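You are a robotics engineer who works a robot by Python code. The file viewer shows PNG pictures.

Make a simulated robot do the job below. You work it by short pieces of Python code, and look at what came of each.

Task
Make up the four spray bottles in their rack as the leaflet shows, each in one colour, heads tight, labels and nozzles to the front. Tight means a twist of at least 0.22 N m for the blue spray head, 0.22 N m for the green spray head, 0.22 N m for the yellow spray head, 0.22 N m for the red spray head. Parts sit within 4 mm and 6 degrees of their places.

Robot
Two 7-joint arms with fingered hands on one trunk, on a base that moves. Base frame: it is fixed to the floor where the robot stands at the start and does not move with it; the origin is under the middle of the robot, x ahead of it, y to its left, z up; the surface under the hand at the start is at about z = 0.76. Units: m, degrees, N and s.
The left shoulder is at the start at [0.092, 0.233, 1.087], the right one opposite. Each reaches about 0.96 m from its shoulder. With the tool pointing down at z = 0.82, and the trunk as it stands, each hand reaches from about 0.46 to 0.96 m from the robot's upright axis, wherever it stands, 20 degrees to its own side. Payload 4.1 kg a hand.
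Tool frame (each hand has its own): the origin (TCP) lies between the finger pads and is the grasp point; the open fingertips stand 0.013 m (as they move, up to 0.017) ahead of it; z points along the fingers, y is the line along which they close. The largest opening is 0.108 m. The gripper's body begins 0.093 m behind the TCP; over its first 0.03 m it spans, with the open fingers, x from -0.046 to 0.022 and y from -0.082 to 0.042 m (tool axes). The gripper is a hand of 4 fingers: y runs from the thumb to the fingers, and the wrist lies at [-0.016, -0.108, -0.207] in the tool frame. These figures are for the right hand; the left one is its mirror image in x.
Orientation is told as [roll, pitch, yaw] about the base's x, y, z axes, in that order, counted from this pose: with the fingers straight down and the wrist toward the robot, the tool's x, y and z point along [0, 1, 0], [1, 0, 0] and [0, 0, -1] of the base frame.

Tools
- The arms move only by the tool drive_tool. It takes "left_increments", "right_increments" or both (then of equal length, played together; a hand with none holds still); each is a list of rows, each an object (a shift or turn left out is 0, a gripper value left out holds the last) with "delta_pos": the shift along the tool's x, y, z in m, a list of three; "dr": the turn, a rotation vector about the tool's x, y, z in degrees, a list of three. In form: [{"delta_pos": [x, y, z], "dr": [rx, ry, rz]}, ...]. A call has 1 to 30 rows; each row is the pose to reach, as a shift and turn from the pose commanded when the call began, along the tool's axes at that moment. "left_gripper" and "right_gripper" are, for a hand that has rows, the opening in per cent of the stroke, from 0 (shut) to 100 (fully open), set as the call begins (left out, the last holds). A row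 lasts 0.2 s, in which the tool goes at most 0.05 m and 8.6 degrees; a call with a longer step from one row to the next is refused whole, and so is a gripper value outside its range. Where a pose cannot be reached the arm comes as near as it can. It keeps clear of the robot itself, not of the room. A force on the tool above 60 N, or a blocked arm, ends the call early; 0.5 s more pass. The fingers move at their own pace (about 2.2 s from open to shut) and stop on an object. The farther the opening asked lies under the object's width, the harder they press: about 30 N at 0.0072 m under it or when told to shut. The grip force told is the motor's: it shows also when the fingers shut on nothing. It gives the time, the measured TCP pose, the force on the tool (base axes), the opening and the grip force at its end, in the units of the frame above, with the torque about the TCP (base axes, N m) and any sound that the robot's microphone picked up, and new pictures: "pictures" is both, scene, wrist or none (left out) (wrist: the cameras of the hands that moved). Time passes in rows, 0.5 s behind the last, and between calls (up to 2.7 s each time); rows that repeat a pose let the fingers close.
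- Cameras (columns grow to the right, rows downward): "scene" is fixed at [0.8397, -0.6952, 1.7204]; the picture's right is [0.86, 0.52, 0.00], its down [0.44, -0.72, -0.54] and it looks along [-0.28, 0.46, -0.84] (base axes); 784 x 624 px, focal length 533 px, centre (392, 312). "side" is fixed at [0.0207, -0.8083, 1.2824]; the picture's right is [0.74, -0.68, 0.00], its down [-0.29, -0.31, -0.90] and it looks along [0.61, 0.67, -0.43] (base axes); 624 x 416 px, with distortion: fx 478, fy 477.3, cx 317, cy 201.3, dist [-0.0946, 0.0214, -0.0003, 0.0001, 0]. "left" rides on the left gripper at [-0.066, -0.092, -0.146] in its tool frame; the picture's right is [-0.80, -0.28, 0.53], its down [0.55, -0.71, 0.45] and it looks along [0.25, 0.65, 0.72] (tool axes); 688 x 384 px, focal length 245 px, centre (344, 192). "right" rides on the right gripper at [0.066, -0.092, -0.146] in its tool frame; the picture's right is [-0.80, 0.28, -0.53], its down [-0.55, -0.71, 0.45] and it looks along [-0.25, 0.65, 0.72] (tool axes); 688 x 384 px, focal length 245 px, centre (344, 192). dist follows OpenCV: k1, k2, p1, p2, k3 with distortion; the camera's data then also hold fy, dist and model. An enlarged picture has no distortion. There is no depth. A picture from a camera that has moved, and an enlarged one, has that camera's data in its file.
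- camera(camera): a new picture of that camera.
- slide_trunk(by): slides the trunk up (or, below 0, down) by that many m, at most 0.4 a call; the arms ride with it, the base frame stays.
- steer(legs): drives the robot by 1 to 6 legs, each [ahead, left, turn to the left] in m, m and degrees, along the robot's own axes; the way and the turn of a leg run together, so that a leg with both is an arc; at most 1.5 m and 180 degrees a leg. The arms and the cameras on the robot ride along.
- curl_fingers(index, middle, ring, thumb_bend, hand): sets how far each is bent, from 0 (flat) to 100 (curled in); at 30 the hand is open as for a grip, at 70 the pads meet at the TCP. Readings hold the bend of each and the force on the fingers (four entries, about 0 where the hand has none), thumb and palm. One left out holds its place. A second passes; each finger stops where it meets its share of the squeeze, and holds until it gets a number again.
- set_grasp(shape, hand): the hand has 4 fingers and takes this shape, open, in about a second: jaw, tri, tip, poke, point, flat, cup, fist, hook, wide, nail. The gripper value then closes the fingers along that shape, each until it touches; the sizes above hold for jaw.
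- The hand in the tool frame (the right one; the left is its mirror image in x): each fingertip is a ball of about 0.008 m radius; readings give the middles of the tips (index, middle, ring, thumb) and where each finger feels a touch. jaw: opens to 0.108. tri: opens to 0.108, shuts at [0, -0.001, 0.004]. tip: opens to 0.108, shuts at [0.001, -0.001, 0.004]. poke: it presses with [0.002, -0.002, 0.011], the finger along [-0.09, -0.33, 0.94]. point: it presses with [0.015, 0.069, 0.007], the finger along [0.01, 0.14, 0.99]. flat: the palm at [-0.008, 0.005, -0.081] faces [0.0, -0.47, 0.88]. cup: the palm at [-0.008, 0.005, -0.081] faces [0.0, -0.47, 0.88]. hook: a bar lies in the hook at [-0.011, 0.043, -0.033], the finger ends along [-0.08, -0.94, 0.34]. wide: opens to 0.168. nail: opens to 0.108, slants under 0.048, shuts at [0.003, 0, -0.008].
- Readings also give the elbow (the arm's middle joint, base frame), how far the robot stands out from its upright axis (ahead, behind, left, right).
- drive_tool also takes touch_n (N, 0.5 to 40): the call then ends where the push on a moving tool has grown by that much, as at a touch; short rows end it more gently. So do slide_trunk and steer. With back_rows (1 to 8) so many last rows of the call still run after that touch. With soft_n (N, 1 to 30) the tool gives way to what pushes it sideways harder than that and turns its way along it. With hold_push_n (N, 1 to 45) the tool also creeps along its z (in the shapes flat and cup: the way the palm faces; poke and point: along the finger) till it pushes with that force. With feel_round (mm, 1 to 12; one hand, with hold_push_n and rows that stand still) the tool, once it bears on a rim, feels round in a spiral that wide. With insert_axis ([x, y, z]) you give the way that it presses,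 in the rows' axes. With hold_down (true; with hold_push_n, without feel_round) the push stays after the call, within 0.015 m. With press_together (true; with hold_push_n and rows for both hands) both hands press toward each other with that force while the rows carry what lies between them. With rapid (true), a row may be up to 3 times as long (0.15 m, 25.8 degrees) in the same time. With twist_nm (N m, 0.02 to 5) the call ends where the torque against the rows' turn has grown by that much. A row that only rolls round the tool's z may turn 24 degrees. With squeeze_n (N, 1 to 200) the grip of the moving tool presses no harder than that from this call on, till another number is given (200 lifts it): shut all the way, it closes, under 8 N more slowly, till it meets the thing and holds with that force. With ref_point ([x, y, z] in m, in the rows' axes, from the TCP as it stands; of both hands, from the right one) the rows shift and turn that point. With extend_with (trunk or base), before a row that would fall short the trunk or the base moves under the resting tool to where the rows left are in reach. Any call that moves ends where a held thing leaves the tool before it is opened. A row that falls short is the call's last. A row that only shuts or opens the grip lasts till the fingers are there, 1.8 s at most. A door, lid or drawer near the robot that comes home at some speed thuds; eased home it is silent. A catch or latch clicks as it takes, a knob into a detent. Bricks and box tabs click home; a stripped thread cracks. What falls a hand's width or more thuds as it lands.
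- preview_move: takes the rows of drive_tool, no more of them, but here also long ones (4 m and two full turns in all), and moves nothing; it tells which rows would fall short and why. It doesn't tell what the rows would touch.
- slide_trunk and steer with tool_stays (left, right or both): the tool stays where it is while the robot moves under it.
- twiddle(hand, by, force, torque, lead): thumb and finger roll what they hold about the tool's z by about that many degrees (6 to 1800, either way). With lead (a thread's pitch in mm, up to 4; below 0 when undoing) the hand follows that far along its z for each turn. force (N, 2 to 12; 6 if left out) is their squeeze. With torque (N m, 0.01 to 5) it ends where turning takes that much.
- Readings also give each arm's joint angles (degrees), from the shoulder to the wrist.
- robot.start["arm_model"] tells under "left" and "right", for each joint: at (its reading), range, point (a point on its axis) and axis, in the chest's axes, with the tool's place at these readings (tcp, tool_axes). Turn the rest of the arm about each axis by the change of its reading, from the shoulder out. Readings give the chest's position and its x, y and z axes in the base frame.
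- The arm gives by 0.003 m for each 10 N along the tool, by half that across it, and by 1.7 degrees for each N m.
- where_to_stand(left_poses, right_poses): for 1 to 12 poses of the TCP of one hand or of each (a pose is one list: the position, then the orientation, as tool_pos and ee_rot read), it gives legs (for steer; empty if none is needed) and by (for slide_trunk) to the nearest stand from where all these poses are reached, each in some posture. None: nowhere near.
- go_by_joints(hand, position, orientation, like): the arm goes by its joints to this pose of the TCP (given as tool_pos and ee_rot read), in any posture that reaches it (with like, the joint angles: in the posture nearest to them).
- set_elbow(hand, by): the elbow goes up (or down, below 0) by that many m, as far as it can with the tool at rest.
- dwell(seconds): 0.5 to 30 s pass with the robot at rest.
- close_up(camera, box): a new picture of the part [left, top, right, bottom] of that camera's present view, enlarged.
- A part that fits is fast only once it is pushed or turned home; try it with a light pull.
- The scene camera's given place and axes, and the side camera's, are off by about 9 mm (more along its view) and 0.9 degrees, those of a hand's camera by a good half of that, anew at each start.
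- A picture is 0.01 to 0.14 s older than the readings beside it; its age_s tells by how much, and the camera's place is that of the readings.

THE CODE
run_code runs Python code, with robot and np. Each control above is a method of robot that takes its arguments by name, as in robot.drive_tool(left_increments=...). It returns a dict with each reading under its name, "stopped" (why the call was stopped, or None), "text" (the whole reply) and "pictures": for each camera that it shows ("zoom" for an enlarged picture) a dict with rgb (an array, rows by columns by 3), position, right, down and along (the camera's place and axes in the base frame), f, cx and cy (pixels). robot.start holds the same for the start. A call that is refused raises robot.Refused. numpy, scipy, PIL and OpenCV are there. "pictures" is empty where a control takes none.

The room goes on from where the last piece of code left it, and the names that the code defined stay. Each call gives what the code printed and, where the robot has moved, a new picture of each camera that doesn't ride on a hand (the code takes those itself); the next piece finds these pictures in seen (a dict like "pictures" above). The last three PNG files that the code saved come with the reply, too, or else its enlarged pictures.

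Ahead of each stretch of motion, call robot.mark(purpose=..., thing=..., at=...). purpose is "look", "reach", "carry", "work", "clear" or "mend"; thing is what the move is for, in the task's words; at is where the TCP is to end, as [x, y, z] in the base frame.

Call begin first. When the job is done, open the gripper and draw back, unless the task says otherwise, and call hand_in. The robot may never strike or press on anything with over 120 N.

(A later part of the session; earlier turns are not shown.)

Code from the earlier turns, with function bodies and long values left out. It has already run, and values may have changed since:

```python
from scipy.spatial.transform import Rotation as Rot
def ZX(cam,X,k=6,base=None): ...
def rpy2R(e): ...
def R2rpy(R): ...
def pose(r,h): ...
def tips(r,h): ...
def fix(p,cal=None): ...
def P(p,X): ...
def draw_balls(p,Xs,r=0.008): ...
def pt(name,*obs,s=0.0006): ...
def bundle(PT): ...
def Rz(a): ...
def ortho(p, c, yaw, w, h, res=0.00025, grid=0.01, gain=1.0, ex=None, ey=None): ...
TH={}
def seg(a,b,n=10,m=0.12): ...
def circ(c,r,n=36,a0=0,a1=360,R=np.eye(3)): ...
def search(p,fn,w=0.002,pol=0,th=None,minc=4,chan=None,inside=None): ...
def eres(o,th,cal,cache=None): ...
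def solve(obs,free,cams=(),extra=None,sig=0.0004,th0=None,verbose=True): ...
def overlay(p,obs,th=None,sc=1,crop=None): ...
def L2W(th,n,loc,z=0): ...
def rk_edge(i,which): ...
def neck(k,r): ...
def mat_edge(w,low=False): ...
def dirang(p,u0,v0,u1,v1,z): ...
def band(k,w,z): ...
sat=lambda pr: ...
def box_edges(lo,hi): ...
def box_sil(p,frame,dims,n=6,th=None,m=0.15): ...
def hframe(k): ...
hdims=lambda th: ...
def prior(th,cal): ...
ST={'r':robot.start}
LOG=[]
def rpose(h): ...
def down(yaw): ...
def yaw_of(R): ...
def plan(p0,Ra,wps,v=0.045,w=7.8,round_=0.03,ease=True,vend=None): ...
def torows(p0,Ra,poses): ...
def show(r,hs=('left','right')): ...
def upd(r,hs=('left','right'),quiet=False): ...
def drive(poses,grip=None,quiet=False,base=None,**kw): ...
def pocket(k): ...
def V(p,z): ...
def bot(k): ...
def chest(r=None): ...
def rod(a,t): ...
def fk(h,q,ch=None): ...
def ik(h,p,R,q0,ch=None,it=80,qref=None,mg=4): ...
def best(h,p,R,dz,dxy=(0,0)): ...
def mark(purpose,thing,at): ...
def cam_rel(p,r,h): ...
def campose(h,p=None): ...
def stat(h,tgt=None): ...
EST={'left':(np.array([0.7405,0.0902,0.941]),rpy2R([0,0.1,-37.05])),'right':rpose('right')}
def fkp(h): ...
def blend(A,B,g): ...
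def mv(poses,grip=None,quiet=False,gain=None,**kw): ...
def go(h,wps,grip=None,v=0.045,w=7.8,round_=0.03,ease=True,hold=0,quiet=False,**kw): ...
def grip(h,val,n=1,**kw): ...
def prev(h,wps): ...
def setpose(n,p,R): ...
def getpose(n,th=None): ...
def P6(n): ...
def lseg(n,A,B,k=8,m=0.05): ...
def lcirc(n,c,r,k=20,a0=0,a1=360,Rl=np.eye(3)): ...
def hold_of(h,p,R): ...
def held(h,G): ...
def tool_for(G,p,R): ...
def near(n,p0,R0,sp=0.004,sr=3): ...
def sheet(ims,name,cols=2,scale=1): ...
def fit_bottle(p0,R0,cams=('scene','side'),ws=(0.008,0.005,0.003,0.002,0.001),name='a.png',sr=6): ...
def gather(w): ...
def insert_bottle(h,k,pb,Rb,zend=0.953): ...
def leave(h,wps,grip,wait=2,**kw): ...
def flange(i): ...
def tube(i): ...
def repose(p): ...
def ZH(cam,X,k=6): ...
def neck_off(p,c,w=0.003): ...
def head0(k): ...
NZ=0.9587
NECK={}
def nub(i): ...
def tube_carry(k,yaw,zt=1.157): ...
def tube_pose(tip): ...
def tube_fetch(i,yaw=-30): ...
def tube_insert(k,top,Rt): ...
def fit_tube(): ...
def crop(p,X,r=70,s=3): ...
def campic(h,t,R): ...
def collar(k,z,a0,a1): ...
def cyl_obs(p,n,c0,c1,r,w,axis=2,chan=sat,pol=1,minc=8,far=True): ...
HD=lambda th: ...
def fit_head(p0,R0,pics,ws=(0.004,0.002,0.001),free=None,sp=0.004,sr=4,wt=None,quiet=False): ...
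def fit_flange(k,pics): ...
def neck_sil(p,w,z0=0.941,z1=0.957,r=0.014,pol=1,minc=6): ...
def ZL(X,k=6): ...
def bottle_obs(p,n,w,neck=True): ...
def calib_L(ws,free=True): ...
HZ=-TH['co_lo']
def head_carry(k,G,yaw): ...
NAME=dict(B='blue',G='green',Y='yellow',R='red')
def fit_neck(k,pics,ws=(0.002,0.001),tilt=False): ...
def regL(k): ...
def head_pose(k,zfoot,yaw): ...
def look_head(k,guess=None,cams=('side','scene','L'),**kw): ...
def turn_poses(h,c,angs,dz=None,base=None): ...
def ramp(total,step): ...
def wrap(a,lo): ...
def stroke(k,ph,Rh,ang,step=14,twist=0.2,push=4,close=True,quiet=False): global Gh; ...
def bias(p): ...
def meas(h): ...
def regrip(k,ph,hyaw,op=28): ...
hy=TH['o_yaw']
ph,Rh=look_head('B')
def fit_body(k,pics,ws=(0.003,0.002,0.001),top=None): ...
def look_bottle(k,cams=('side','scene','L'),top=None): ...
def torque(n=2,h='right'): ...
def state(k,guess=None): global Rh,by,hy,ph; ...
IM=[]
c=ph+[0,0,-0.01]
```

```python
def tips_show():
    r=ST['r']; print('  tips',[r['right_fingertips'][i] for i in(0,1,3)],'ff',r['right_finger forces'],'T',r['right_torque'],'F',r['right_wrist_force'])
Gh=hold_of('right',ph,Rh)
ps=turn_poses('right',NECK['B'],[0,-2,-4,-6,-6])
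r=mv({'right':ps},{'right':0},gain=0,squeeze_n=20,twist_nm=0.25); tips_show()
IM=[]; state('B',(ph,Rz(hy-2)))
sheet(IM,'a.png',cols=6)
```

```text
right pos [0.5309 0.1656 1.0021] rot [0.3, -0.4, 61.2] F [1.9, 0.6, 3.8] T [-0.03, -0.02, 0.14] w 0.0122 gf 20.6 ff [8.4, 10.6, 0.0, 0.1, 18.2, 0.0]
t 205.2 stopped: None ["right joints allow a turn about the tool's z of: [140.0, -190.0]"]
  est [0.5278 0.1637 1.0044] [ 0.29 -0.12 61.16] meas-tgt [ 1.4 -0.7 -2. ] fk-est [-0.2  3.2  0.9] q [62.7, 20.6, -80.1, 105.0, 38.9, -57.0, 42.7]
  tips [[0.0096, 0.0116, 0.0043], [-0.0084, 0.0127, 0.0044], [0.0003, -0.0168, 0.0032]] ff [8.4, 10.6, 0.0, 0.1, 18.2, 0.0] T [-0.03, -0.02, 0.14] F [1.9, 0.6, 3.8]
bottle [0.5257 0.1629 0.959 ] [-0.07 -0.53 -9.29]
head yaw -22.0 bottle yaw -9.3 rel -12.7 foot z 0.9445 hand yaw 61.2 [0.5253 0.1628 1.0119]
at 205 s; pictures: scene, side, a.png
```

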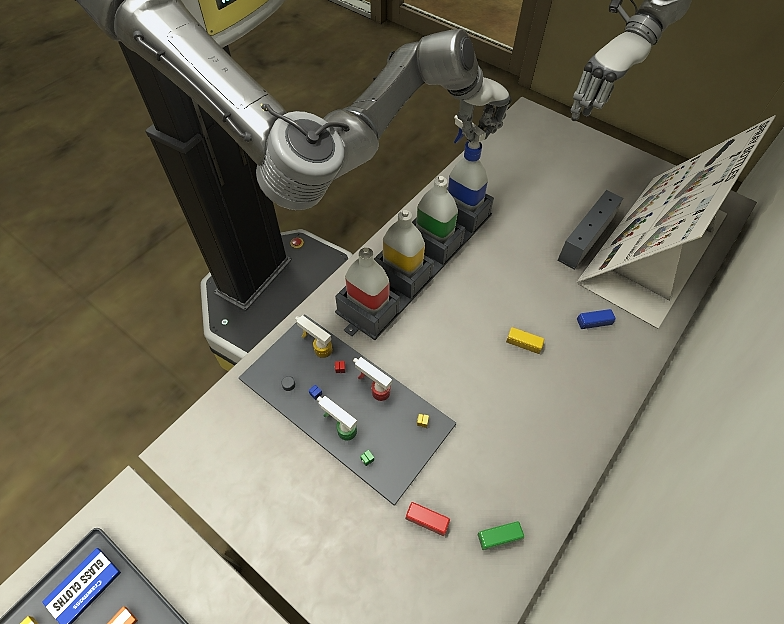

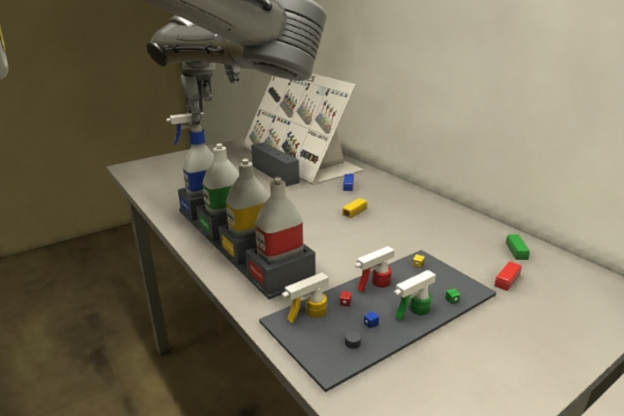

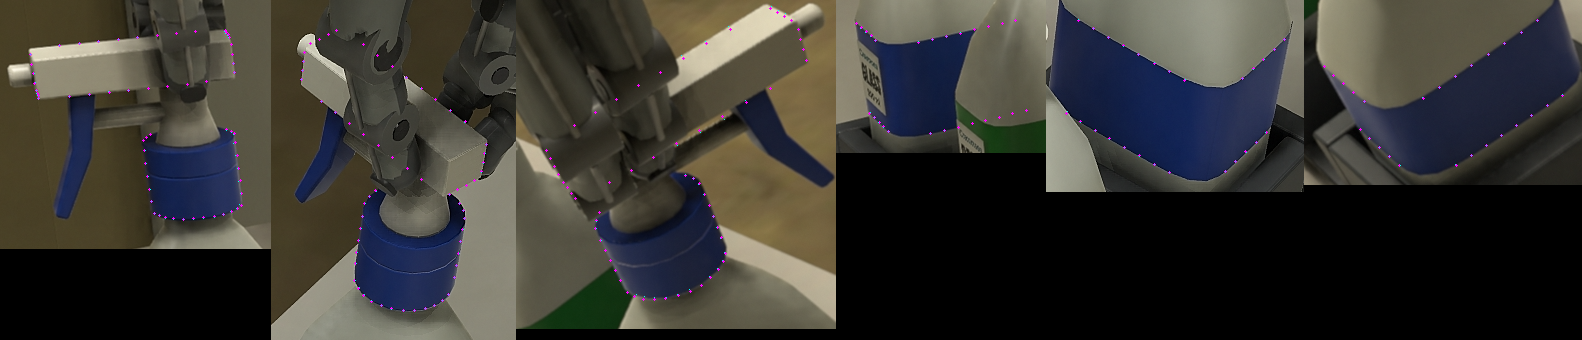

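```python
CURVE=[]
for i in range(3):
    r=mv({'right':turn_poses('right',NECK['B'],[-3,-6,-8,-8])},gain=0,twist_nm=0.2,quiet=True); tips_show()
    IM=[]; state('B',(ph,Rz(hy-3))); CURVE.append((hy-by,r['right_torque'][2])); print(r['stopped'],[l for l in r['text'].split('\n') if 'sound' in l or 'heard' in l])
    if r['right_torque'][2]>0.25 or r['stopped']: break
sheet(IM,'a.png',cols=6)
```

```text
tips [[0.0102, 0.0098, 0.0042], [-0.0094, 0.0138, 0.0034], [0.0003, -0.0168, 0.0032]] ff [7.8, 12.1, 0.1, 0.0, 18.5, 0.1] T [0.01, -0.06, 0.23] F [1.1, 0.1, 4.1]
bottle [0.5255 0.1629 0.959 ] [-0.01 -0.58 -9.26]
head yaw -25.0 bottle yaw -9.3 rel -15.7 foot z 0.9445 hand yaw 53.2 [0.5249 0.1626 1.012 ]
None []
  tips [[0.0102, 0.0098, 0.0042], [-0.0094, 0.0138, 0.0034], [0.0003, -0.0168, 0.0032]] ff [7.4, 13.6, 0.0, 0.1, 19.6, 0.1] T [-0.01, 0.02, 0.4] F [1.0, 0.2, 3.5]
bottle [0.5254 0.1631 0.9591] [-0.14 -0.68 -9.35]
head yaw -29.5 bottle yaw -9.3 rel -20.1 foot z 0.9445 hand yaw 45.2 [0.5249 0.1627 1.012 ]
None []
at 208 s; pictures: scene, side, a.png
```

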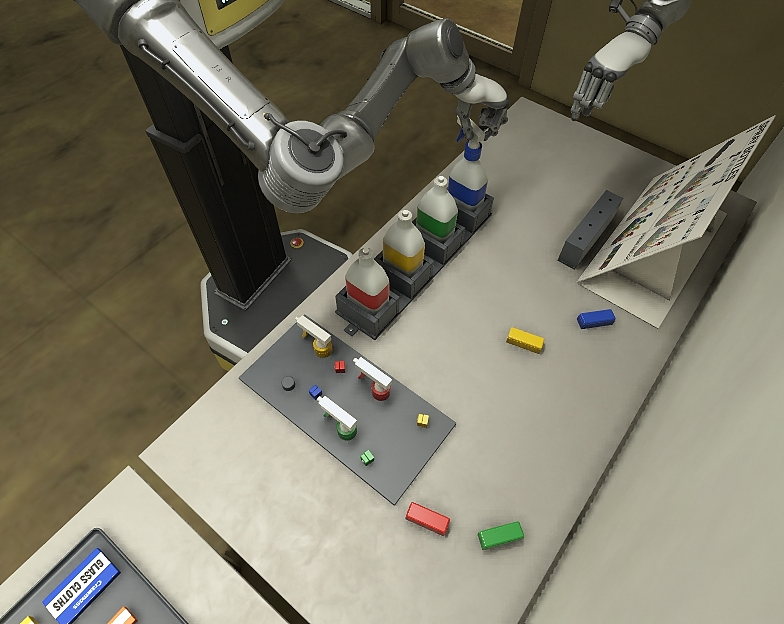

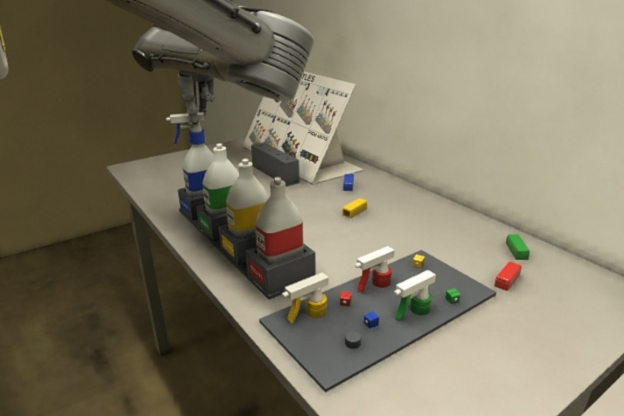

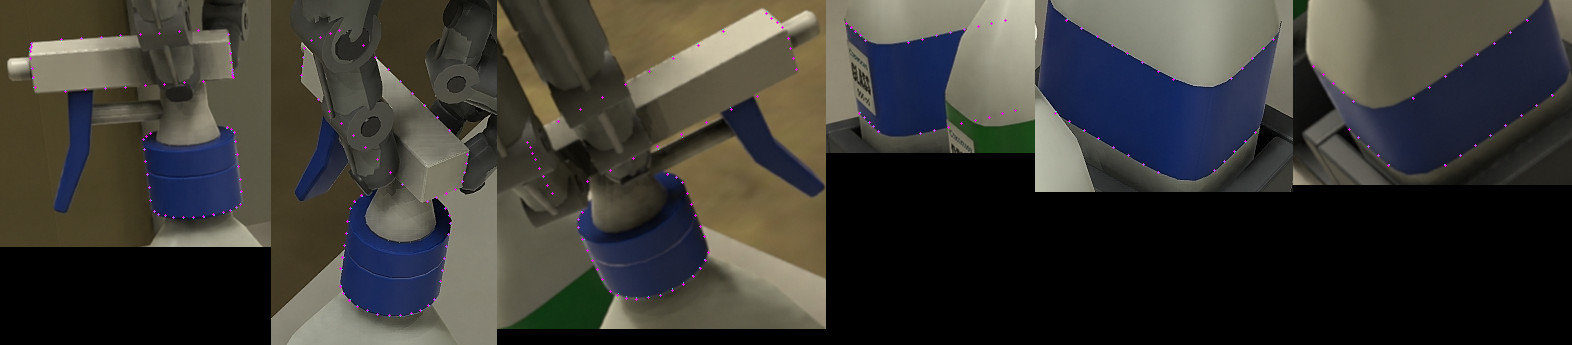

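```python
r=grip('right',30); tips_show()
IM=[]; ph,Rh=look_head('B',(ph,Rz(hy+6)),ws=(0.008,0.004,0.002,0.001),sr=10); IM=[]; state('B',(ph,Rh))
sheet(IM,'a.png',cols=6)
```

```text
right pos [0.5313 0.1647 1.0026] rot [0.1, -0.3, 45.2] F [0.1, -0.5, 0.2] T [0.0, -0.01, 0.01] w 0.0339 gf 0.2 ff [0.1, 0.1, 0.0, 0.1, 0.0, 0.0]
t 209.8 stopped: None ["right joints allow a turn about the tool's z of: [70.0, -210.0]"]
  est [0.5281 0.1633 1.0044] [ 0.29 -0.12 45.16] meas-tgt [ 1.8 -0.1 -1.4] fk-est [-0.3  3.1  1.6] q [58.8, 17.3, -78.2, 105.9, 28.3, -69.0, 57.9]
  tips [[0.009, 0.0223, 0.0041], [-0.0094, 0.0241, 0.004], [-0.0022, -0.0252, 0.0038]] ff [0.1, 0.1, 0.0, 0.1, 0.0, 0.0] T [0.0, -0.01, 0.01] F [0.1, -0.5, 0.2]
n 109 median |e| mm 0.226 p90 0.727
head top [0.5277 0.1628 1.0116] rpy [ -0.4    0.2  -28.15] collar foot [0.5273 0.1625 0.9441] vs guess [ 2.8  0.1 -0.4]
bottle [0.5275 0.163  0.9587] [-0.21 -0.05 -9.27]
head yaw -28.2 bottle yaw -9.3 rel -18.9 foot z 0.9441 hand yaw 45.2 [0.5277 0.1627 1.0116]
at 210 s; pictures: scene, side, a.png
```

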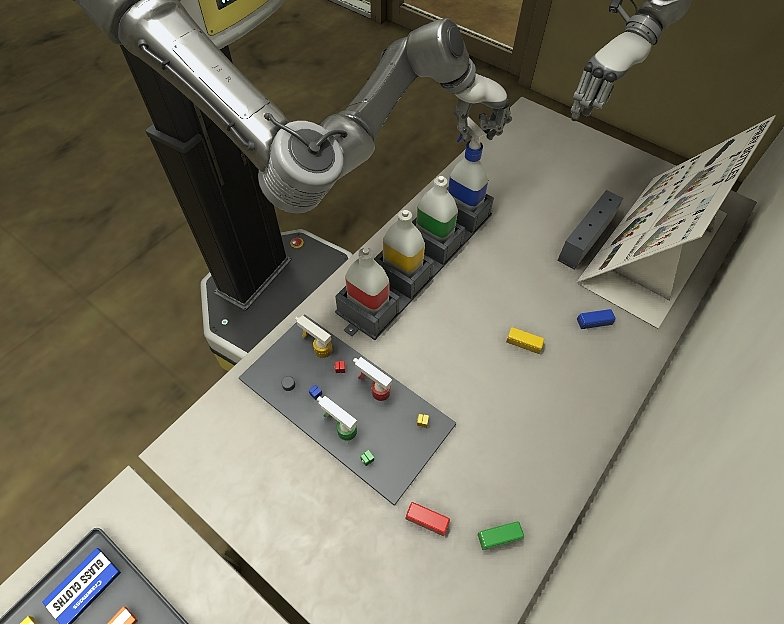

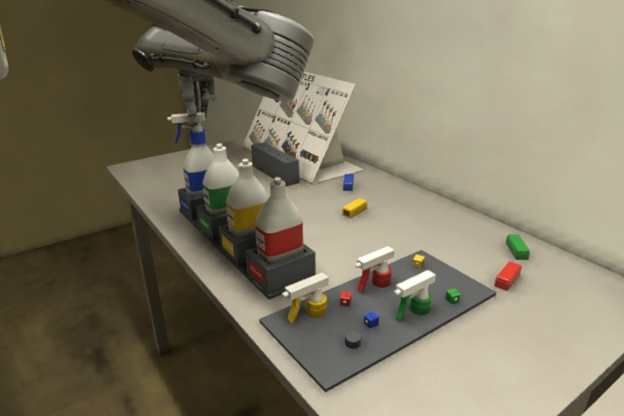

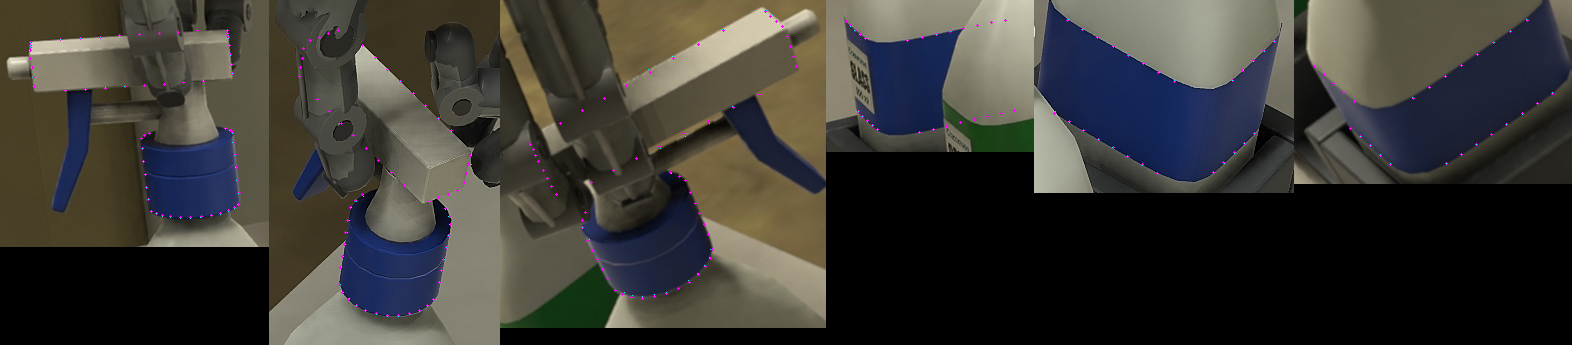

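```python
BLUE1=(ph.copy(),Rh.copy())
def head_fetch(k):
    p,R=EST['right']; Rg=down(TH['h'+k+'_yaw']+90); g=head0(k)+[0,0,-0.0055]+Rg@[0,0.0008,0]
    d=V(g-p,0); L=np.linalg.norm(d); d/=L; dr=V(NECK['R']-p,0)@d
    wps=[(V(p,1.048),R)]
    if dr>0.02: wps.append((V(p+d*(dr+0.05),1.045),blend((p,R),(g,Rg),0.7)[1]))
    else: wps.append((V(p+d*0.07,1.045),blend((p,R),(g,Rg),0.5)[1]))
    wps+=[(g+[0,0,0.05],Rg),(g,Rg)]
    txt=prev('right',wps); print(txt)
    if 'every row' not in txt: return None
    mark('reach',NAME[k]+' spray head',g)
    go('right',wps,grip=32,round_=0.02)
    p1,R1=fit_head(head0(k),Rz(TH['h'+k+'_yaw']),[ZH('right',head0(k)+[-.02,0,-.03],3)],free=['o_x','o_y','o_yaw'])
    off=EST['right'][1].T@(p1-EST['right'][0]); print('head in tool frame',off*1000)
    if np.linalg.norm(off[:2])>0.004: return None
    r=grip('right',0,n=3,squeeze_n=20); tips_show()
    if r['right_finger forces'][4]<8: return None
    return hold_of('right',V(p1,head0(k)[2]),R1)
IM=[]; Gh=head_fetch('G')
if Gh is not None and head_carry('G',Gh,TH['sG_yaw']+18):
    regL('G'); IM=[]
    ph,Rh=look_head('G'); print(NECK['G'])
    pn=[ZX('side',NECK['G']-[0,0,.05],5),ZX('scene',NECK['G']-[0,0,.05])]; fit_neck('G',pn)
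sheet(IM,'a.png',cols=3,scale=1.3)
```

```text
every row is in reach
right pos [ 0.5903 -0.4375  0.8289] rot [-0.2, 0.0, 82.3] F [0.2, -1.0, -0.1] T [-0.03, -0.01, -0.01] w 0.0354 gf 0.0 ff [0.1, 0.0, 0.0, 0.0, 0.0, 0.0]
t 214.8 stopped: None ["right joints allow a turn about the tool's z of: [40.0, -40.0]"]
  est [ 0.5913 -0.438   0.8304] [-0.09  0.01 82.51] meas-tgt [-0.9  0.4 -1.8] fk-est [-3.4 -0.8  1. ] q [41.7, 57.1, -62.2, 61.0, 121.6, -58.3, -93.4]
n 18 median |e| mm 0.194 p90 0.604
head top [ 0.5927 -0.4377  0.8367] rpy [ 0.    0.   -6.76] collar foot [ 0.5927 -0.4377  0.7692] vs guess [1.1 1.3 0. ]
head in tool frame [-1.342   0.4873 -6.3006]
right pos [ 0.5904 -0.4371  0.8289] rot [-0.2, 0.0, 82.3] F [-0.4, -0.4, 0.5] T [0.04, -0.01, 0.01] w 0.0123 gf 19.7 ff [8.4, 9.0, 0.1, 0.0, 17.4, 0.0]
t 216.7 stopped: None ["right joints allow a turn about the tool's z of: [40.0, -40.0]"]
  est [ 0.5913 -0.438   0.8304] [-0.09  0.01 82.51] meas-tgt [-0.4  0.6 -1. ] fk-est [-3.5  0.   1.2] q [41.7, 57.1, -62.2, 61.1, 121.6, -58.3, -93.4]
  tips [[0.0104, 0.0131, 0.0037], [-0.01, 0.013, 0.0035], [-0.0001, -0.0161, 0.0036]] ff [8.4, 9.0, 0.1, 0.0, 17.4, 0.0] T [0.04, -0.01, 0.01] F [-0.4, -0.4, 0.5]
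every row is in reach
right pos [0.5097 0.0438 1.0267] rot [-0.2, 0.1, 98.9] F [-0.3, -1.0, -0.1] T [0.02, -0.03, 0.02] w 0.0124 gf 20.1 ff [8.6, 9.0, 0.1, 0.0, 17.5, 0.0]
t 221.2 stopped: None ["right joints allow a turn about the tool's z of: [110.0, -170.0]"]
  est [0.5098 0.0425 1.0277] [-0.14  0.06 99.16] meas-tgt [-1.3 -1.  -1.1] fk-est [-2.4  2.   0.8] q [68.1, 39.3, -79.0, 114.0, 81.1, -46.9, -14.5]
elbow [0.4346, -0.3808, 1.2943]
L moved [-0.04  0.02  0.02] [-0.   -0.01 -0.  ]
n 39 median |e| mm 0.072 p90 0.197
head top [0.5111 0.0415 1.0334] rpy [-2.46 -0.32  7.37] collar foot [0.5119 0.0387 0.9659] vs guess [ 0.1 -1.7 -0.6]
[0.5116 0.0437 0.9587]
neck [0.5116 0.0436 0.9587] [ 0.  -0.1  0. ] [ 0.    0.   -7.99]
at 221 s; pictures: scene, side, a.png
```

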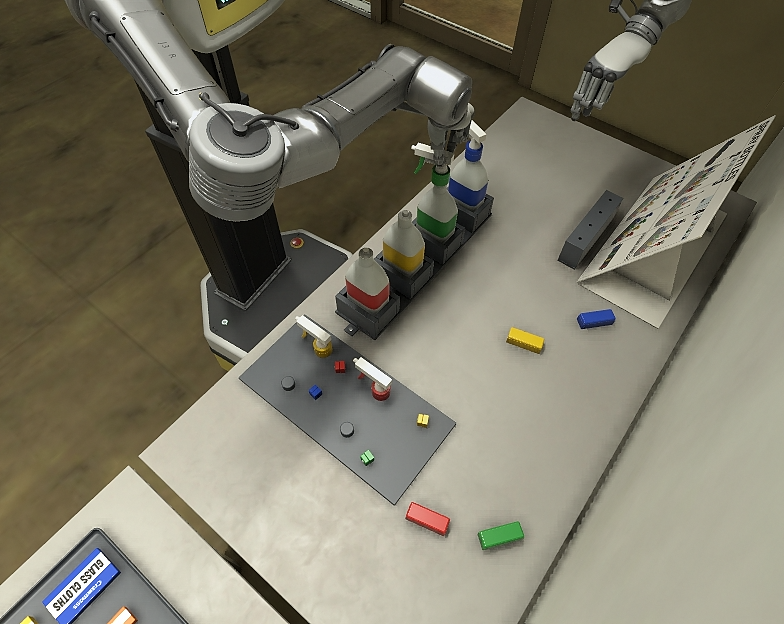

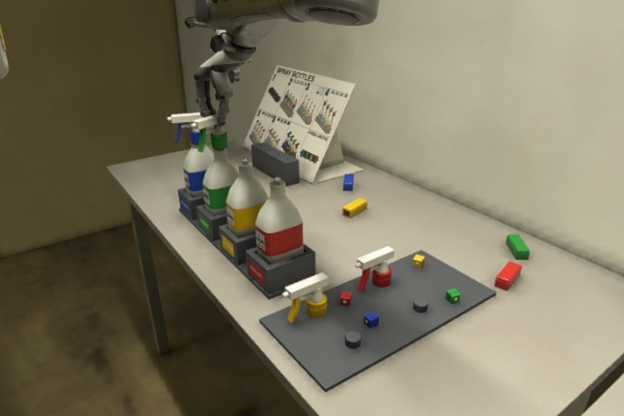

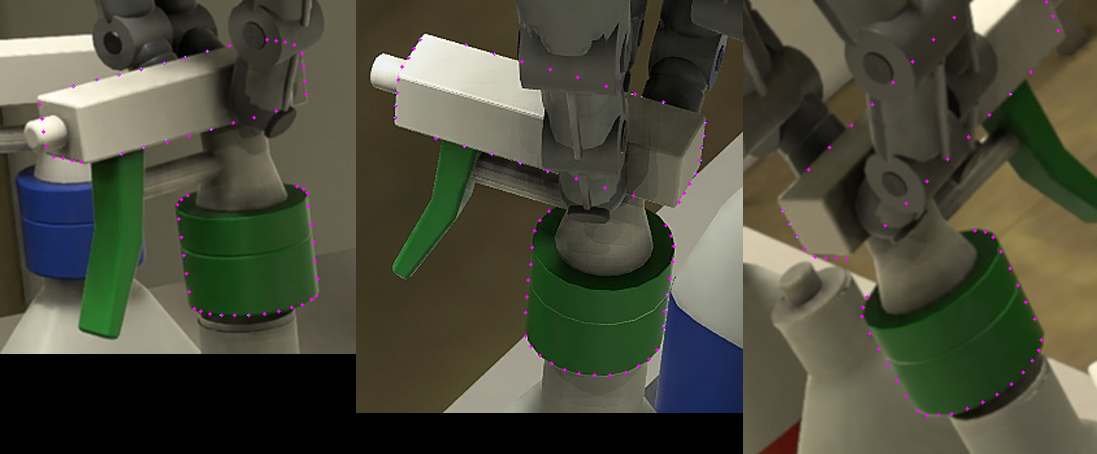

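```python
def chroma(k):
    def f(pr):
        R_,G_,B_=pr[:,0],pr[:,1],pr[:,2]; s=R_+G_+B_+40
        return 250*{'G':G_-R_,'B':B_-R_,'R':R_-G_,'Y':R_-B_}[k]/s
    return f
CUR={'k':'G'}
def fit_head(p0,R0,pics,ws=(0.004,0.002,0.001),free=None,sp=0.004,sr=4,wt=None,quiet=False):
    setpose('o',p0,R0)
    for w in ws:
        O=[]
        for p in pics:
            if w>0.0012: Op=cyl_obs(p,'o',TH['co_lo'],TH['co_hi'],TH['co_r'],w,chan=chroma(CUR['k']),minc=4)
            else: Op=cyl_obs(p,'o',TH['co_lo'],TH['co_hi'],TH['co_r'],w,chan=None,pol=0,minc=5)
            fs,c=box_sil(p,lambda th:getpose('o',th),HD,4)
            Op+=[search(p,fn,w,1,inside=c,minc=10) for fn,_ in fs]
            for o in Op: o['s']=(wt or {}).get(p['cam'],0.0003)
            O+=Op
        solve([o for o in O if len(o['idx'])],free or P6('o'),extra=near('o',p0,R0,sp,sr),verbose=(w==ws[-1] and not quiet))
    p,R=getpose('o'); IM.extend([overlay(q,O,crop=30) for q in pics])
    if not quiet: print('head top',p,'rpy',Rot.from_matrix(R).as_euler('xyz',degrees=True).round(2),'collar foot',p+R@[0,0,TH['co_lo']],'vs guess',((p-p0)*1000).round(1))
    return p,R
IM=[]; ph,Rh=look_head('G'); sheet(IM,'a.png',cols=3,scale=1.3)
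```

```text
n 119 median |e| mm 0.159 p90 0.434
head top [0.511  0.0414 1.0333] rpy [-1.55 -0.4   7.02] collar foot [0.5116 0.0397 0.9658] vs guess [-0.1 -1.8 -0.7]
at 221 s; pictures: a.png
```

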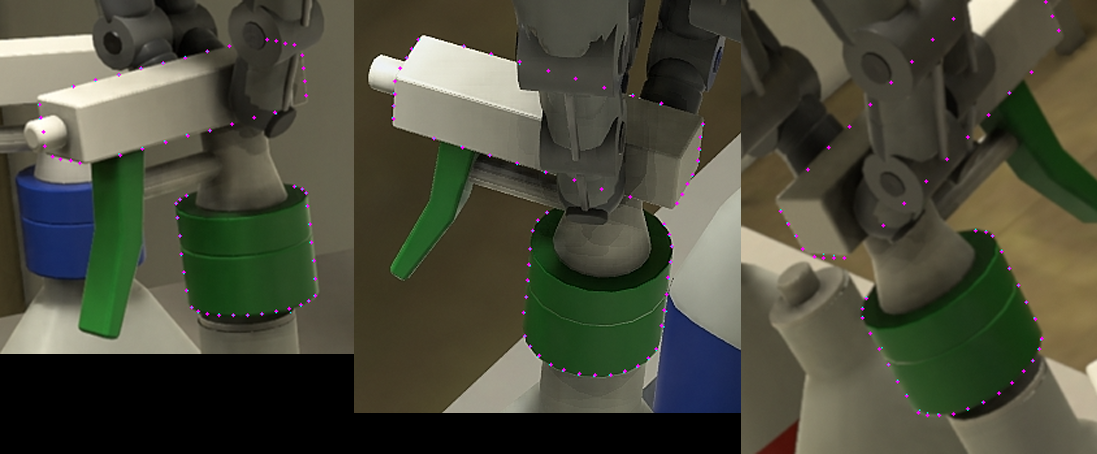

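```python
def set_on(k,rel):
    global Gh,ph,Rh
    Gh=hold_of('right',ph,Rh); y=TH['s'+k+'_yaw']+rel; z0=(ph+Rh@[0,0,-HZ])[2]
    ps=[head_pose(k,z,y) for z in(z0-0.0005,0.963,0.959,0.955,0.952,0.949,0.946)]
    r=mv({'right':ps},touch_n=4,quiet=True); print(r['stopped'],r['right_wrist_force'])
    ph,Rh=look_head(k); z=(ph+Rh@[0,0,-HZ])[2]; print('start rel',TH['o_yaw']-TH['s'+k+'_yaw'])
    return z
IM=[]; z=set_on('G',18)
y0=yaw_of(EST['right'][1])
print(prev('right',turn_poses('right',NECK['G'],np.linspace(0,-16-y0,12)[1:])))
sheet(IM,'a.png',cols=3,scale=1.3)
```

```text
stopped in row 7 (right hand): the force on the tool changed by as much as was asked; the commanded pose now lies on the row's line, as far along as the tool got [-0.5, 0.1, 2.0]
n 128 median |e| mm 0.240 p90 0.542
head top [0.5119 0.044  1.0181] rpy [0.86 0.36 9.97] collar foot [0.5114 0.0449 0.9506] vs guess [-0.8 -0.6  0.5]
start rel 17.962716312574813
every row is in reach
at 223 s; pictures: scene, side, a.png
```

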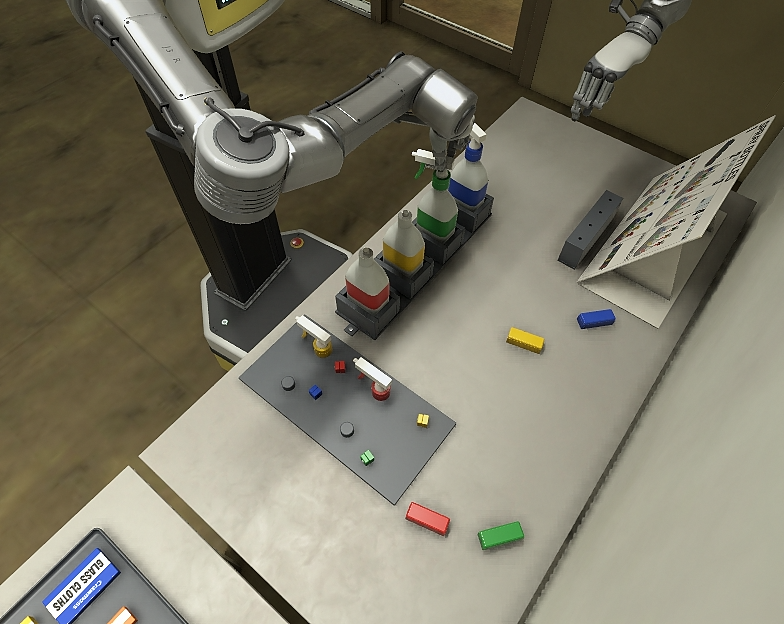

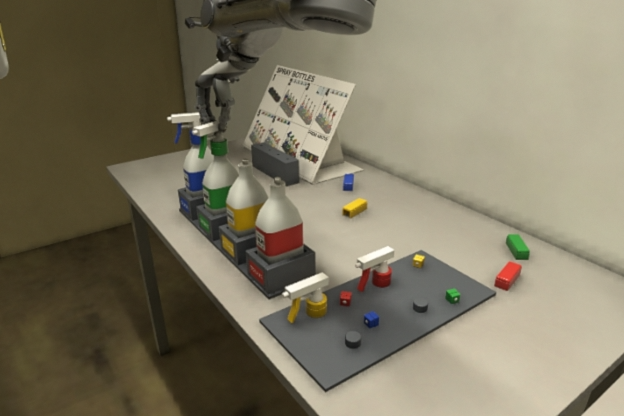

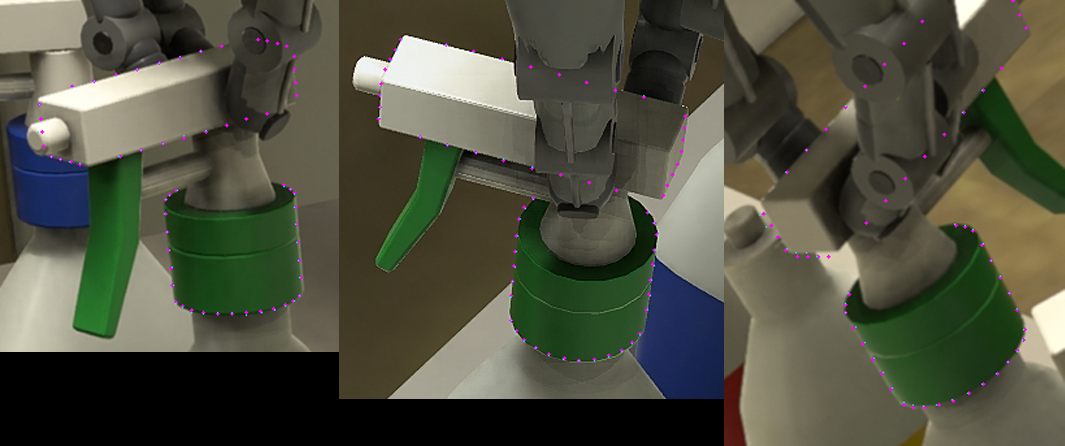

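```python
def regrip(k,ph,hyaw,op=28):
    t,R=EST['right']; y0=wrap(yaw_of(R),-100); y1=y0+180+((hyaw+90-y0+90)%180-90)
    c=V(NECK[k],ph[2]-0.0055)+down(y1)@[0,0.0008,0]; zc=ph[2]+0.019
    ps=[(t,R),(V(t,t[2]+0.012),R),(V(c,zc),down(y0))]
    ps+=[(V(c,zc),down(y0+a_)) for a_ in ramp(y1-y0,22)]
    ps+=[(V(c,z),down(y1)) for z in(zc-0.008,c[2]+0.005,c[2])]
    r=mv({'right':ps},{'right':op},gain=0.3,quiet=True)
    assert not r['stopped'],r['stopped']
    return y1
def check(k,guess=None,tag=''):
    global ph,Rh,hy
    ph,Rh=look_head(k,guess,quiet=True); hy=TH['o_yaw']; r=ST['r']
    z=(ph+Rh@[0,0,-HZ])[2]; tilt=np.degrees(np.arccos(Rh[2,2]))
    print('%s t %.1f head yaw %.1f foot z %.4f off %s tilt %.1f Tz %.2f F %s elbow z %.3f'%(tag,r['t'],hy,z,((ph-NECK[k])[:2]*1000).round(1),tilt,r['right_torque'][2],r['right_wrist_force'],r['right_elbow'][2]),r['stopped'] or '')
    return z,tilt
def turn(k,ang,close,step=16,twist=0.2):
    global Gh
    Gh=hold_of('right',ph,Rh); ps=turn_poses('right',NECK[k],ramp(ang,step))
    if close: return mv({'right':[EST['right']]*2+ps},{'right':0},squeeze_n=20,hold_push_n=4,twist_nm=twist,quiet=True)
    return mv({'right':ps},hold_push_n=4,twist_nm=twist,quiet=True)
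def run_down(k,yend=-16,n=3):
    global IM
    mark('work',NAME[k]+' spray head',V(NECK[k],1.006))
    r=turn(k,yend-yaw_of(EST['right'][1]),False,step=12); IM=[]; z,tilt=check(k,tag='turn 1')
    if r['stopped'] or tilt>3: return False
    for i in range(n):
        regrip(k,ph,hy); IM=[]; z1,tilt=check(k,(V(NECK[k],ph[2]),Rz(hy)),'  free')
        if tilt>3 or abs(z1-z)>0.0015: return False
        r=turn(k,yend-wrap(yaw_of(EST['right'][1]),-100),True); z,tilt=check(k,tag='turn %d'%(i+2))
        if r['stopped'] or tilt>3: return False
    return True
ok=run_down('G',n=1); print(ok); sheet(IM,'a.png',cols=6)
```

```text
turn 1 t 226.0 head yaw -106.3 foot z 0.9499 off [-0.5 -1.6] tilt 0.7 Tz 0.06 F [0.9, 0.4, 4.6] elbow z 1.086 
  free t 231.3 head yaw -105.5 foot z 0.9496 off [0.3 0.5] tilt 0.2 Tz 0.01 F [1.0, -0.1, -0.6] elbow z 1.332 
turn 2 t 236.6 head yaw 75.0 foot z 0.9479 off [-0.4 -0.3] tilt 0.5 Tz 0.05 F [0.7, 0.8, 4.2] elbow z 1.136 
True
at 237 s; pictures: scene, side, a.png
```

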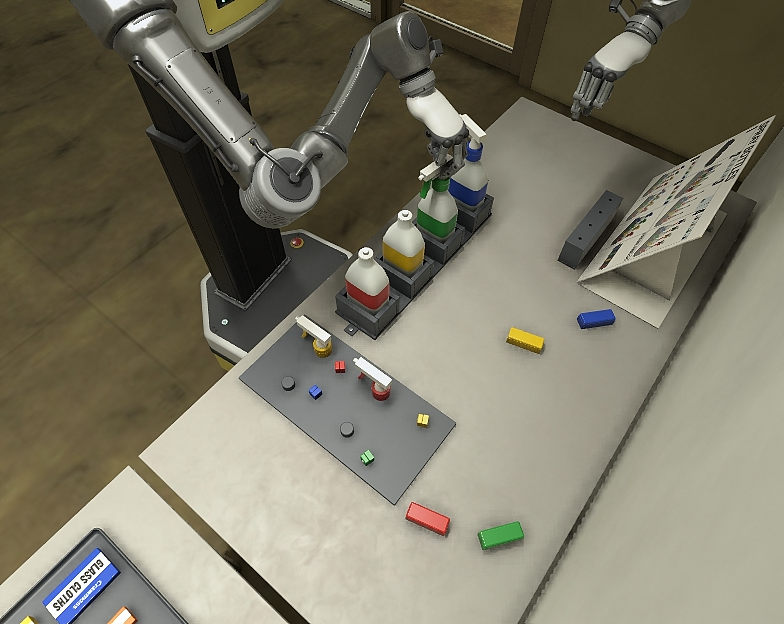

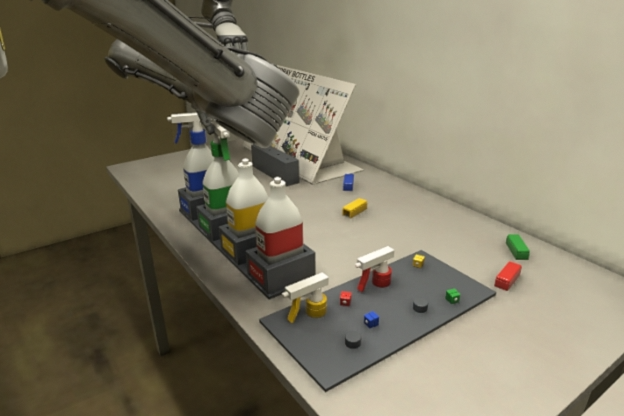

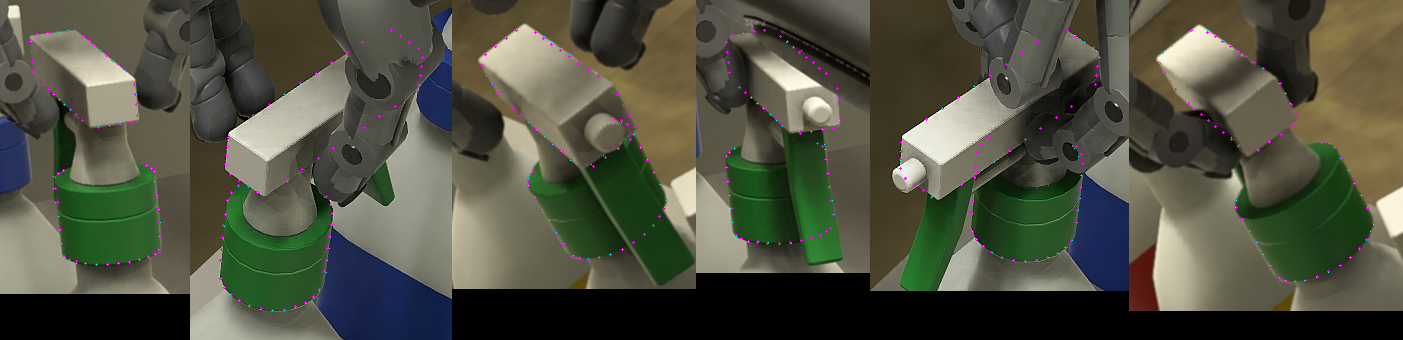

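```python
def half_turns(k,n,yend=-16):
    global IM
    z=(ph+Rh@[0,0,-HZ])[2]
    for i in range(n):
        regrip(k,ph,hy); IM=[]; z1,tilt=check(k,(V(NECK[k],ph[2]),Rz(hy)),'  free')
        if tilt>3 or abs(z1-z)>0.0015: return False
        r=turn(k,yend-wrap(yaw_of(EST['right'][1]),-100),True); z,tilt=check(k,tag='turn')
        if r['stopped'] or tilt>3: return False
    return True
def last_turn(k,over,twist=0.25):
    global IM,Gh
    regrip(k,ph,hy); IM=[]; check(k,(V(NECK[k],ph[2]),Rz(hy)),'  free')
    togo=wrap(hy-(TH['rk_yaw']-2),0); Gh=hold_of('right',ph,Rh)
    angs=list(-np.array([0.14,0.36,0.58,0.8,1.0])*(togo-24))+list(-np.arange(togo-18,togo+over+.1,3.0))
    r=mv({'right':[EST['right']]*3+turn_poses('right',NECK[k],angs)},{'right':0},squeeze_n=20,hold_push_n=4,twist_nm=twist,quiet=True)
    print(r['stopped']); tips_show(); IM=[]
    g=held('right',Gh); state(k,(g[0],Rz(6)@g[1]))
if half_turns('G',2):
    last_turn('G',6)
sheet(IM,'a.png',cols=6)
```

```text
free t 241.5 head yaw 74.7 foot z 0.9480 off [ 0.  -0.1] tilt 0.2 Tz 0.01 F [-0.4, 0.3, 0.9] elbow z 1.318 
turn t 246.4 head yaw -105.2 foot z 0.9464 off [-0.3  0.3] tilt 0.4 Tz 0.02 F [0.6, 0.8, 4.5] elbow z 1.121 
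  free t 251.6 head yaw -104.4 foot z 0.9465 off [0.3 0.2] tilt 0.1 Tz 0.01 F [0.4, -0.9, -0.6] elbow z 1.319 
turn t 256.7 head yaw 75.7 foot z 0.9448 off [-1.   0.5] tilt 0.7 Tz 0.07 F [1.1, -0.5, 3.6] elbow z 1.119 
  free t 262.0 head yaw 75.4 foot z 0.9448 off [ 0.1 -0. ] tilt 0.3 Tz 0.02 F [-0.2, -0.3, 0.5] elbow z 1.316 
stopped in row 17 (right hand): the torque grew by the amount asked; the commanded pose is now the measured one
  tips [[0.0103, 0.0108, 0.0047], [-0.0105, 0.0122, 0.0043], [0.0001, -0.0164, 0.0026]] ff [8.9, 10.6, 0.1, 0.1, 18.6, 0.1] T [0.02, 0.03, 0.21] F [-0.8, 1.0, 0.4]
bottle [0.5126 0.0436 0.9585] [-0.8   0.27 -6.58]
head yaw -7.5 bottle yaw -6.6 rel -1.0 foot z 0.9440 hand yaw 76.1 [0.5131 0.0433 1.0115]
at 268 s; pictures: scene, side, a.png
```

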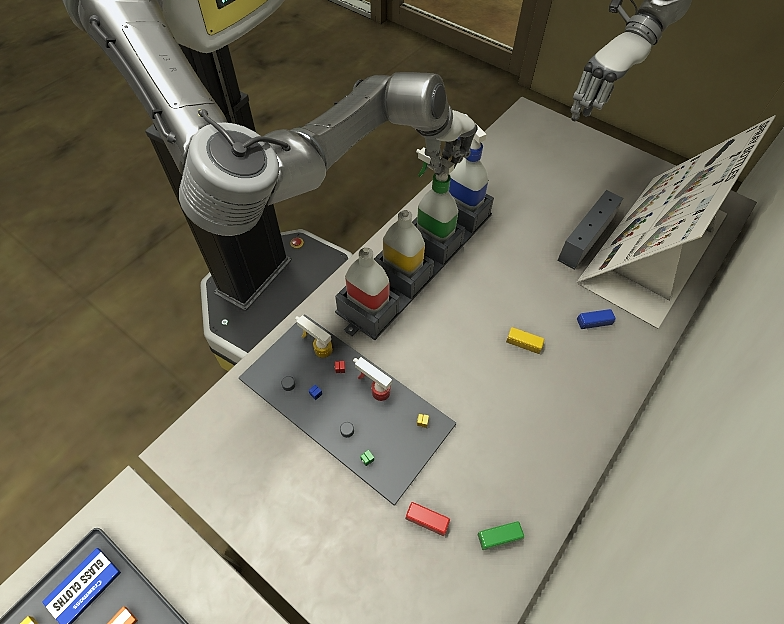

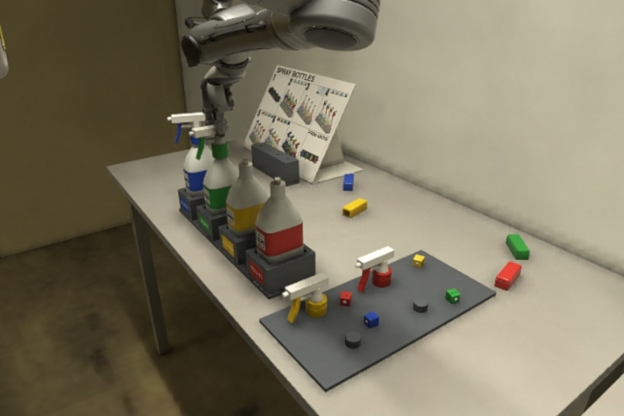

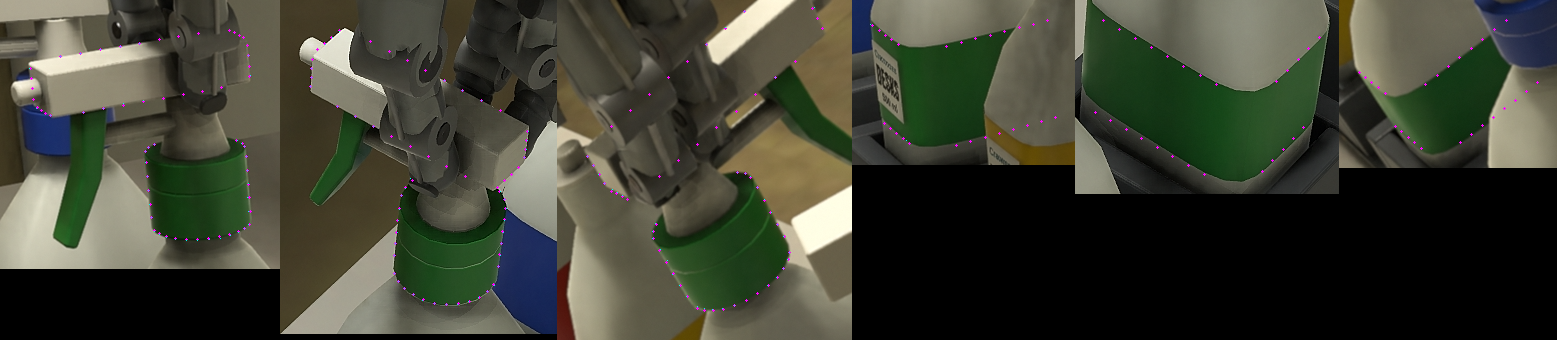

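```python
def bottle_obs(p,n,w,neck=True):
    a,b=TH['bt_a'],TH['bt_b']; r=0.013; zs=[TH['bd_lo']-TH['nk_z'],TH['bd_hi']-TH['nk_z']]; O=[]
    pp,R=getpose(n); cl=R.T@(fix(p)['position']-pp); d=np.linalg.norm(cl)
    for (A,B),vis,m in((((a,-b+r),(a,b-r)),cl[0]>a+.1*d,5),(((-a,-b+r),(-a,b-r)),cl[0]<-a-.1*d,5),(((-a+r,-b),(a-r,-b)),cl[1]<-b-.1*d,8),(((-a+r,b),(a-r,b)),cl[1]>b+.1*d,8)):
        if vis:
            for z in zs:
                kw=dict(chan=chroma(n[1]),minc=4,pol=1) if w>0.0012 else dict(chan=None,minc=6,pol=0)
                O.append(search(p,lseg(n,(*A,z),(*B,z),m),w,inside=pp+R@[(A[0]+B[0])/2,(A[1]+B[1])/2,np.mean(zs)],**kw))
    if neck:
        for sg in(1,-1):
            def fn(th,sg=sg):
                pp,R=getpose(n,th); d=R.T@(fix(p)['position']-pp); a=np.arctan2(d[1],d[0])+sg*np.arccos(th['nk_ro']/np.hypot(d[0],d[1]))
                e=th['nk_ro']*np.array([np.cos(a),np.sin(a),0]); return seg(pp+R@(e+[0,0,-0.018]),pp+R@(e+[0,0,-0.001]),6,0.05)
            O.append(search(p,fn,min(w,0.003),0,inside=pp-R[:,2]*.01,minc=6))
    return O
IM=[]; state('G',(ph,Rh))
r=mv({'right':turn_poses('right',NECK['G'],[-2.5,-5.5,-5.5])},gain=0,quiet=True); tips_show()
IM=[]; state('G',(ph,Rz(hy-2))); sheet(IM,'a.png',cols=6)
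```

```text
bottle [0.513  0.0439 0.9588] [-0.18  0.09 -9.01]
head yaw -7.5 bottle yaw -9.0 rel 1.5 foot z 0.9441 hand yaw 76.1 [0.5131 0.0433 1.0115]
  tips [[0.0099, 0.0099, 0.0058], [-0.0098, 0.0147, 0.0053], [0.0006, -0.0173, 0.0026]] ff [8.1, 11.5, 0.0, 0.0, 19.1, 0.1] T [-0.02, 0.0, 0.34] F [-0.1, 1.6, 1.6]
bottle [0.5128 0.0442 0.9588] [-0.29 -0.   -9.05]
head yaw -9.6 bottle yaw -9.0 rel -0.5 foot z 0.9440 hand yaw 70.6 [0.5129 0.0437 1.0114]
at 270 s; pictures: scene, side, a.png
```

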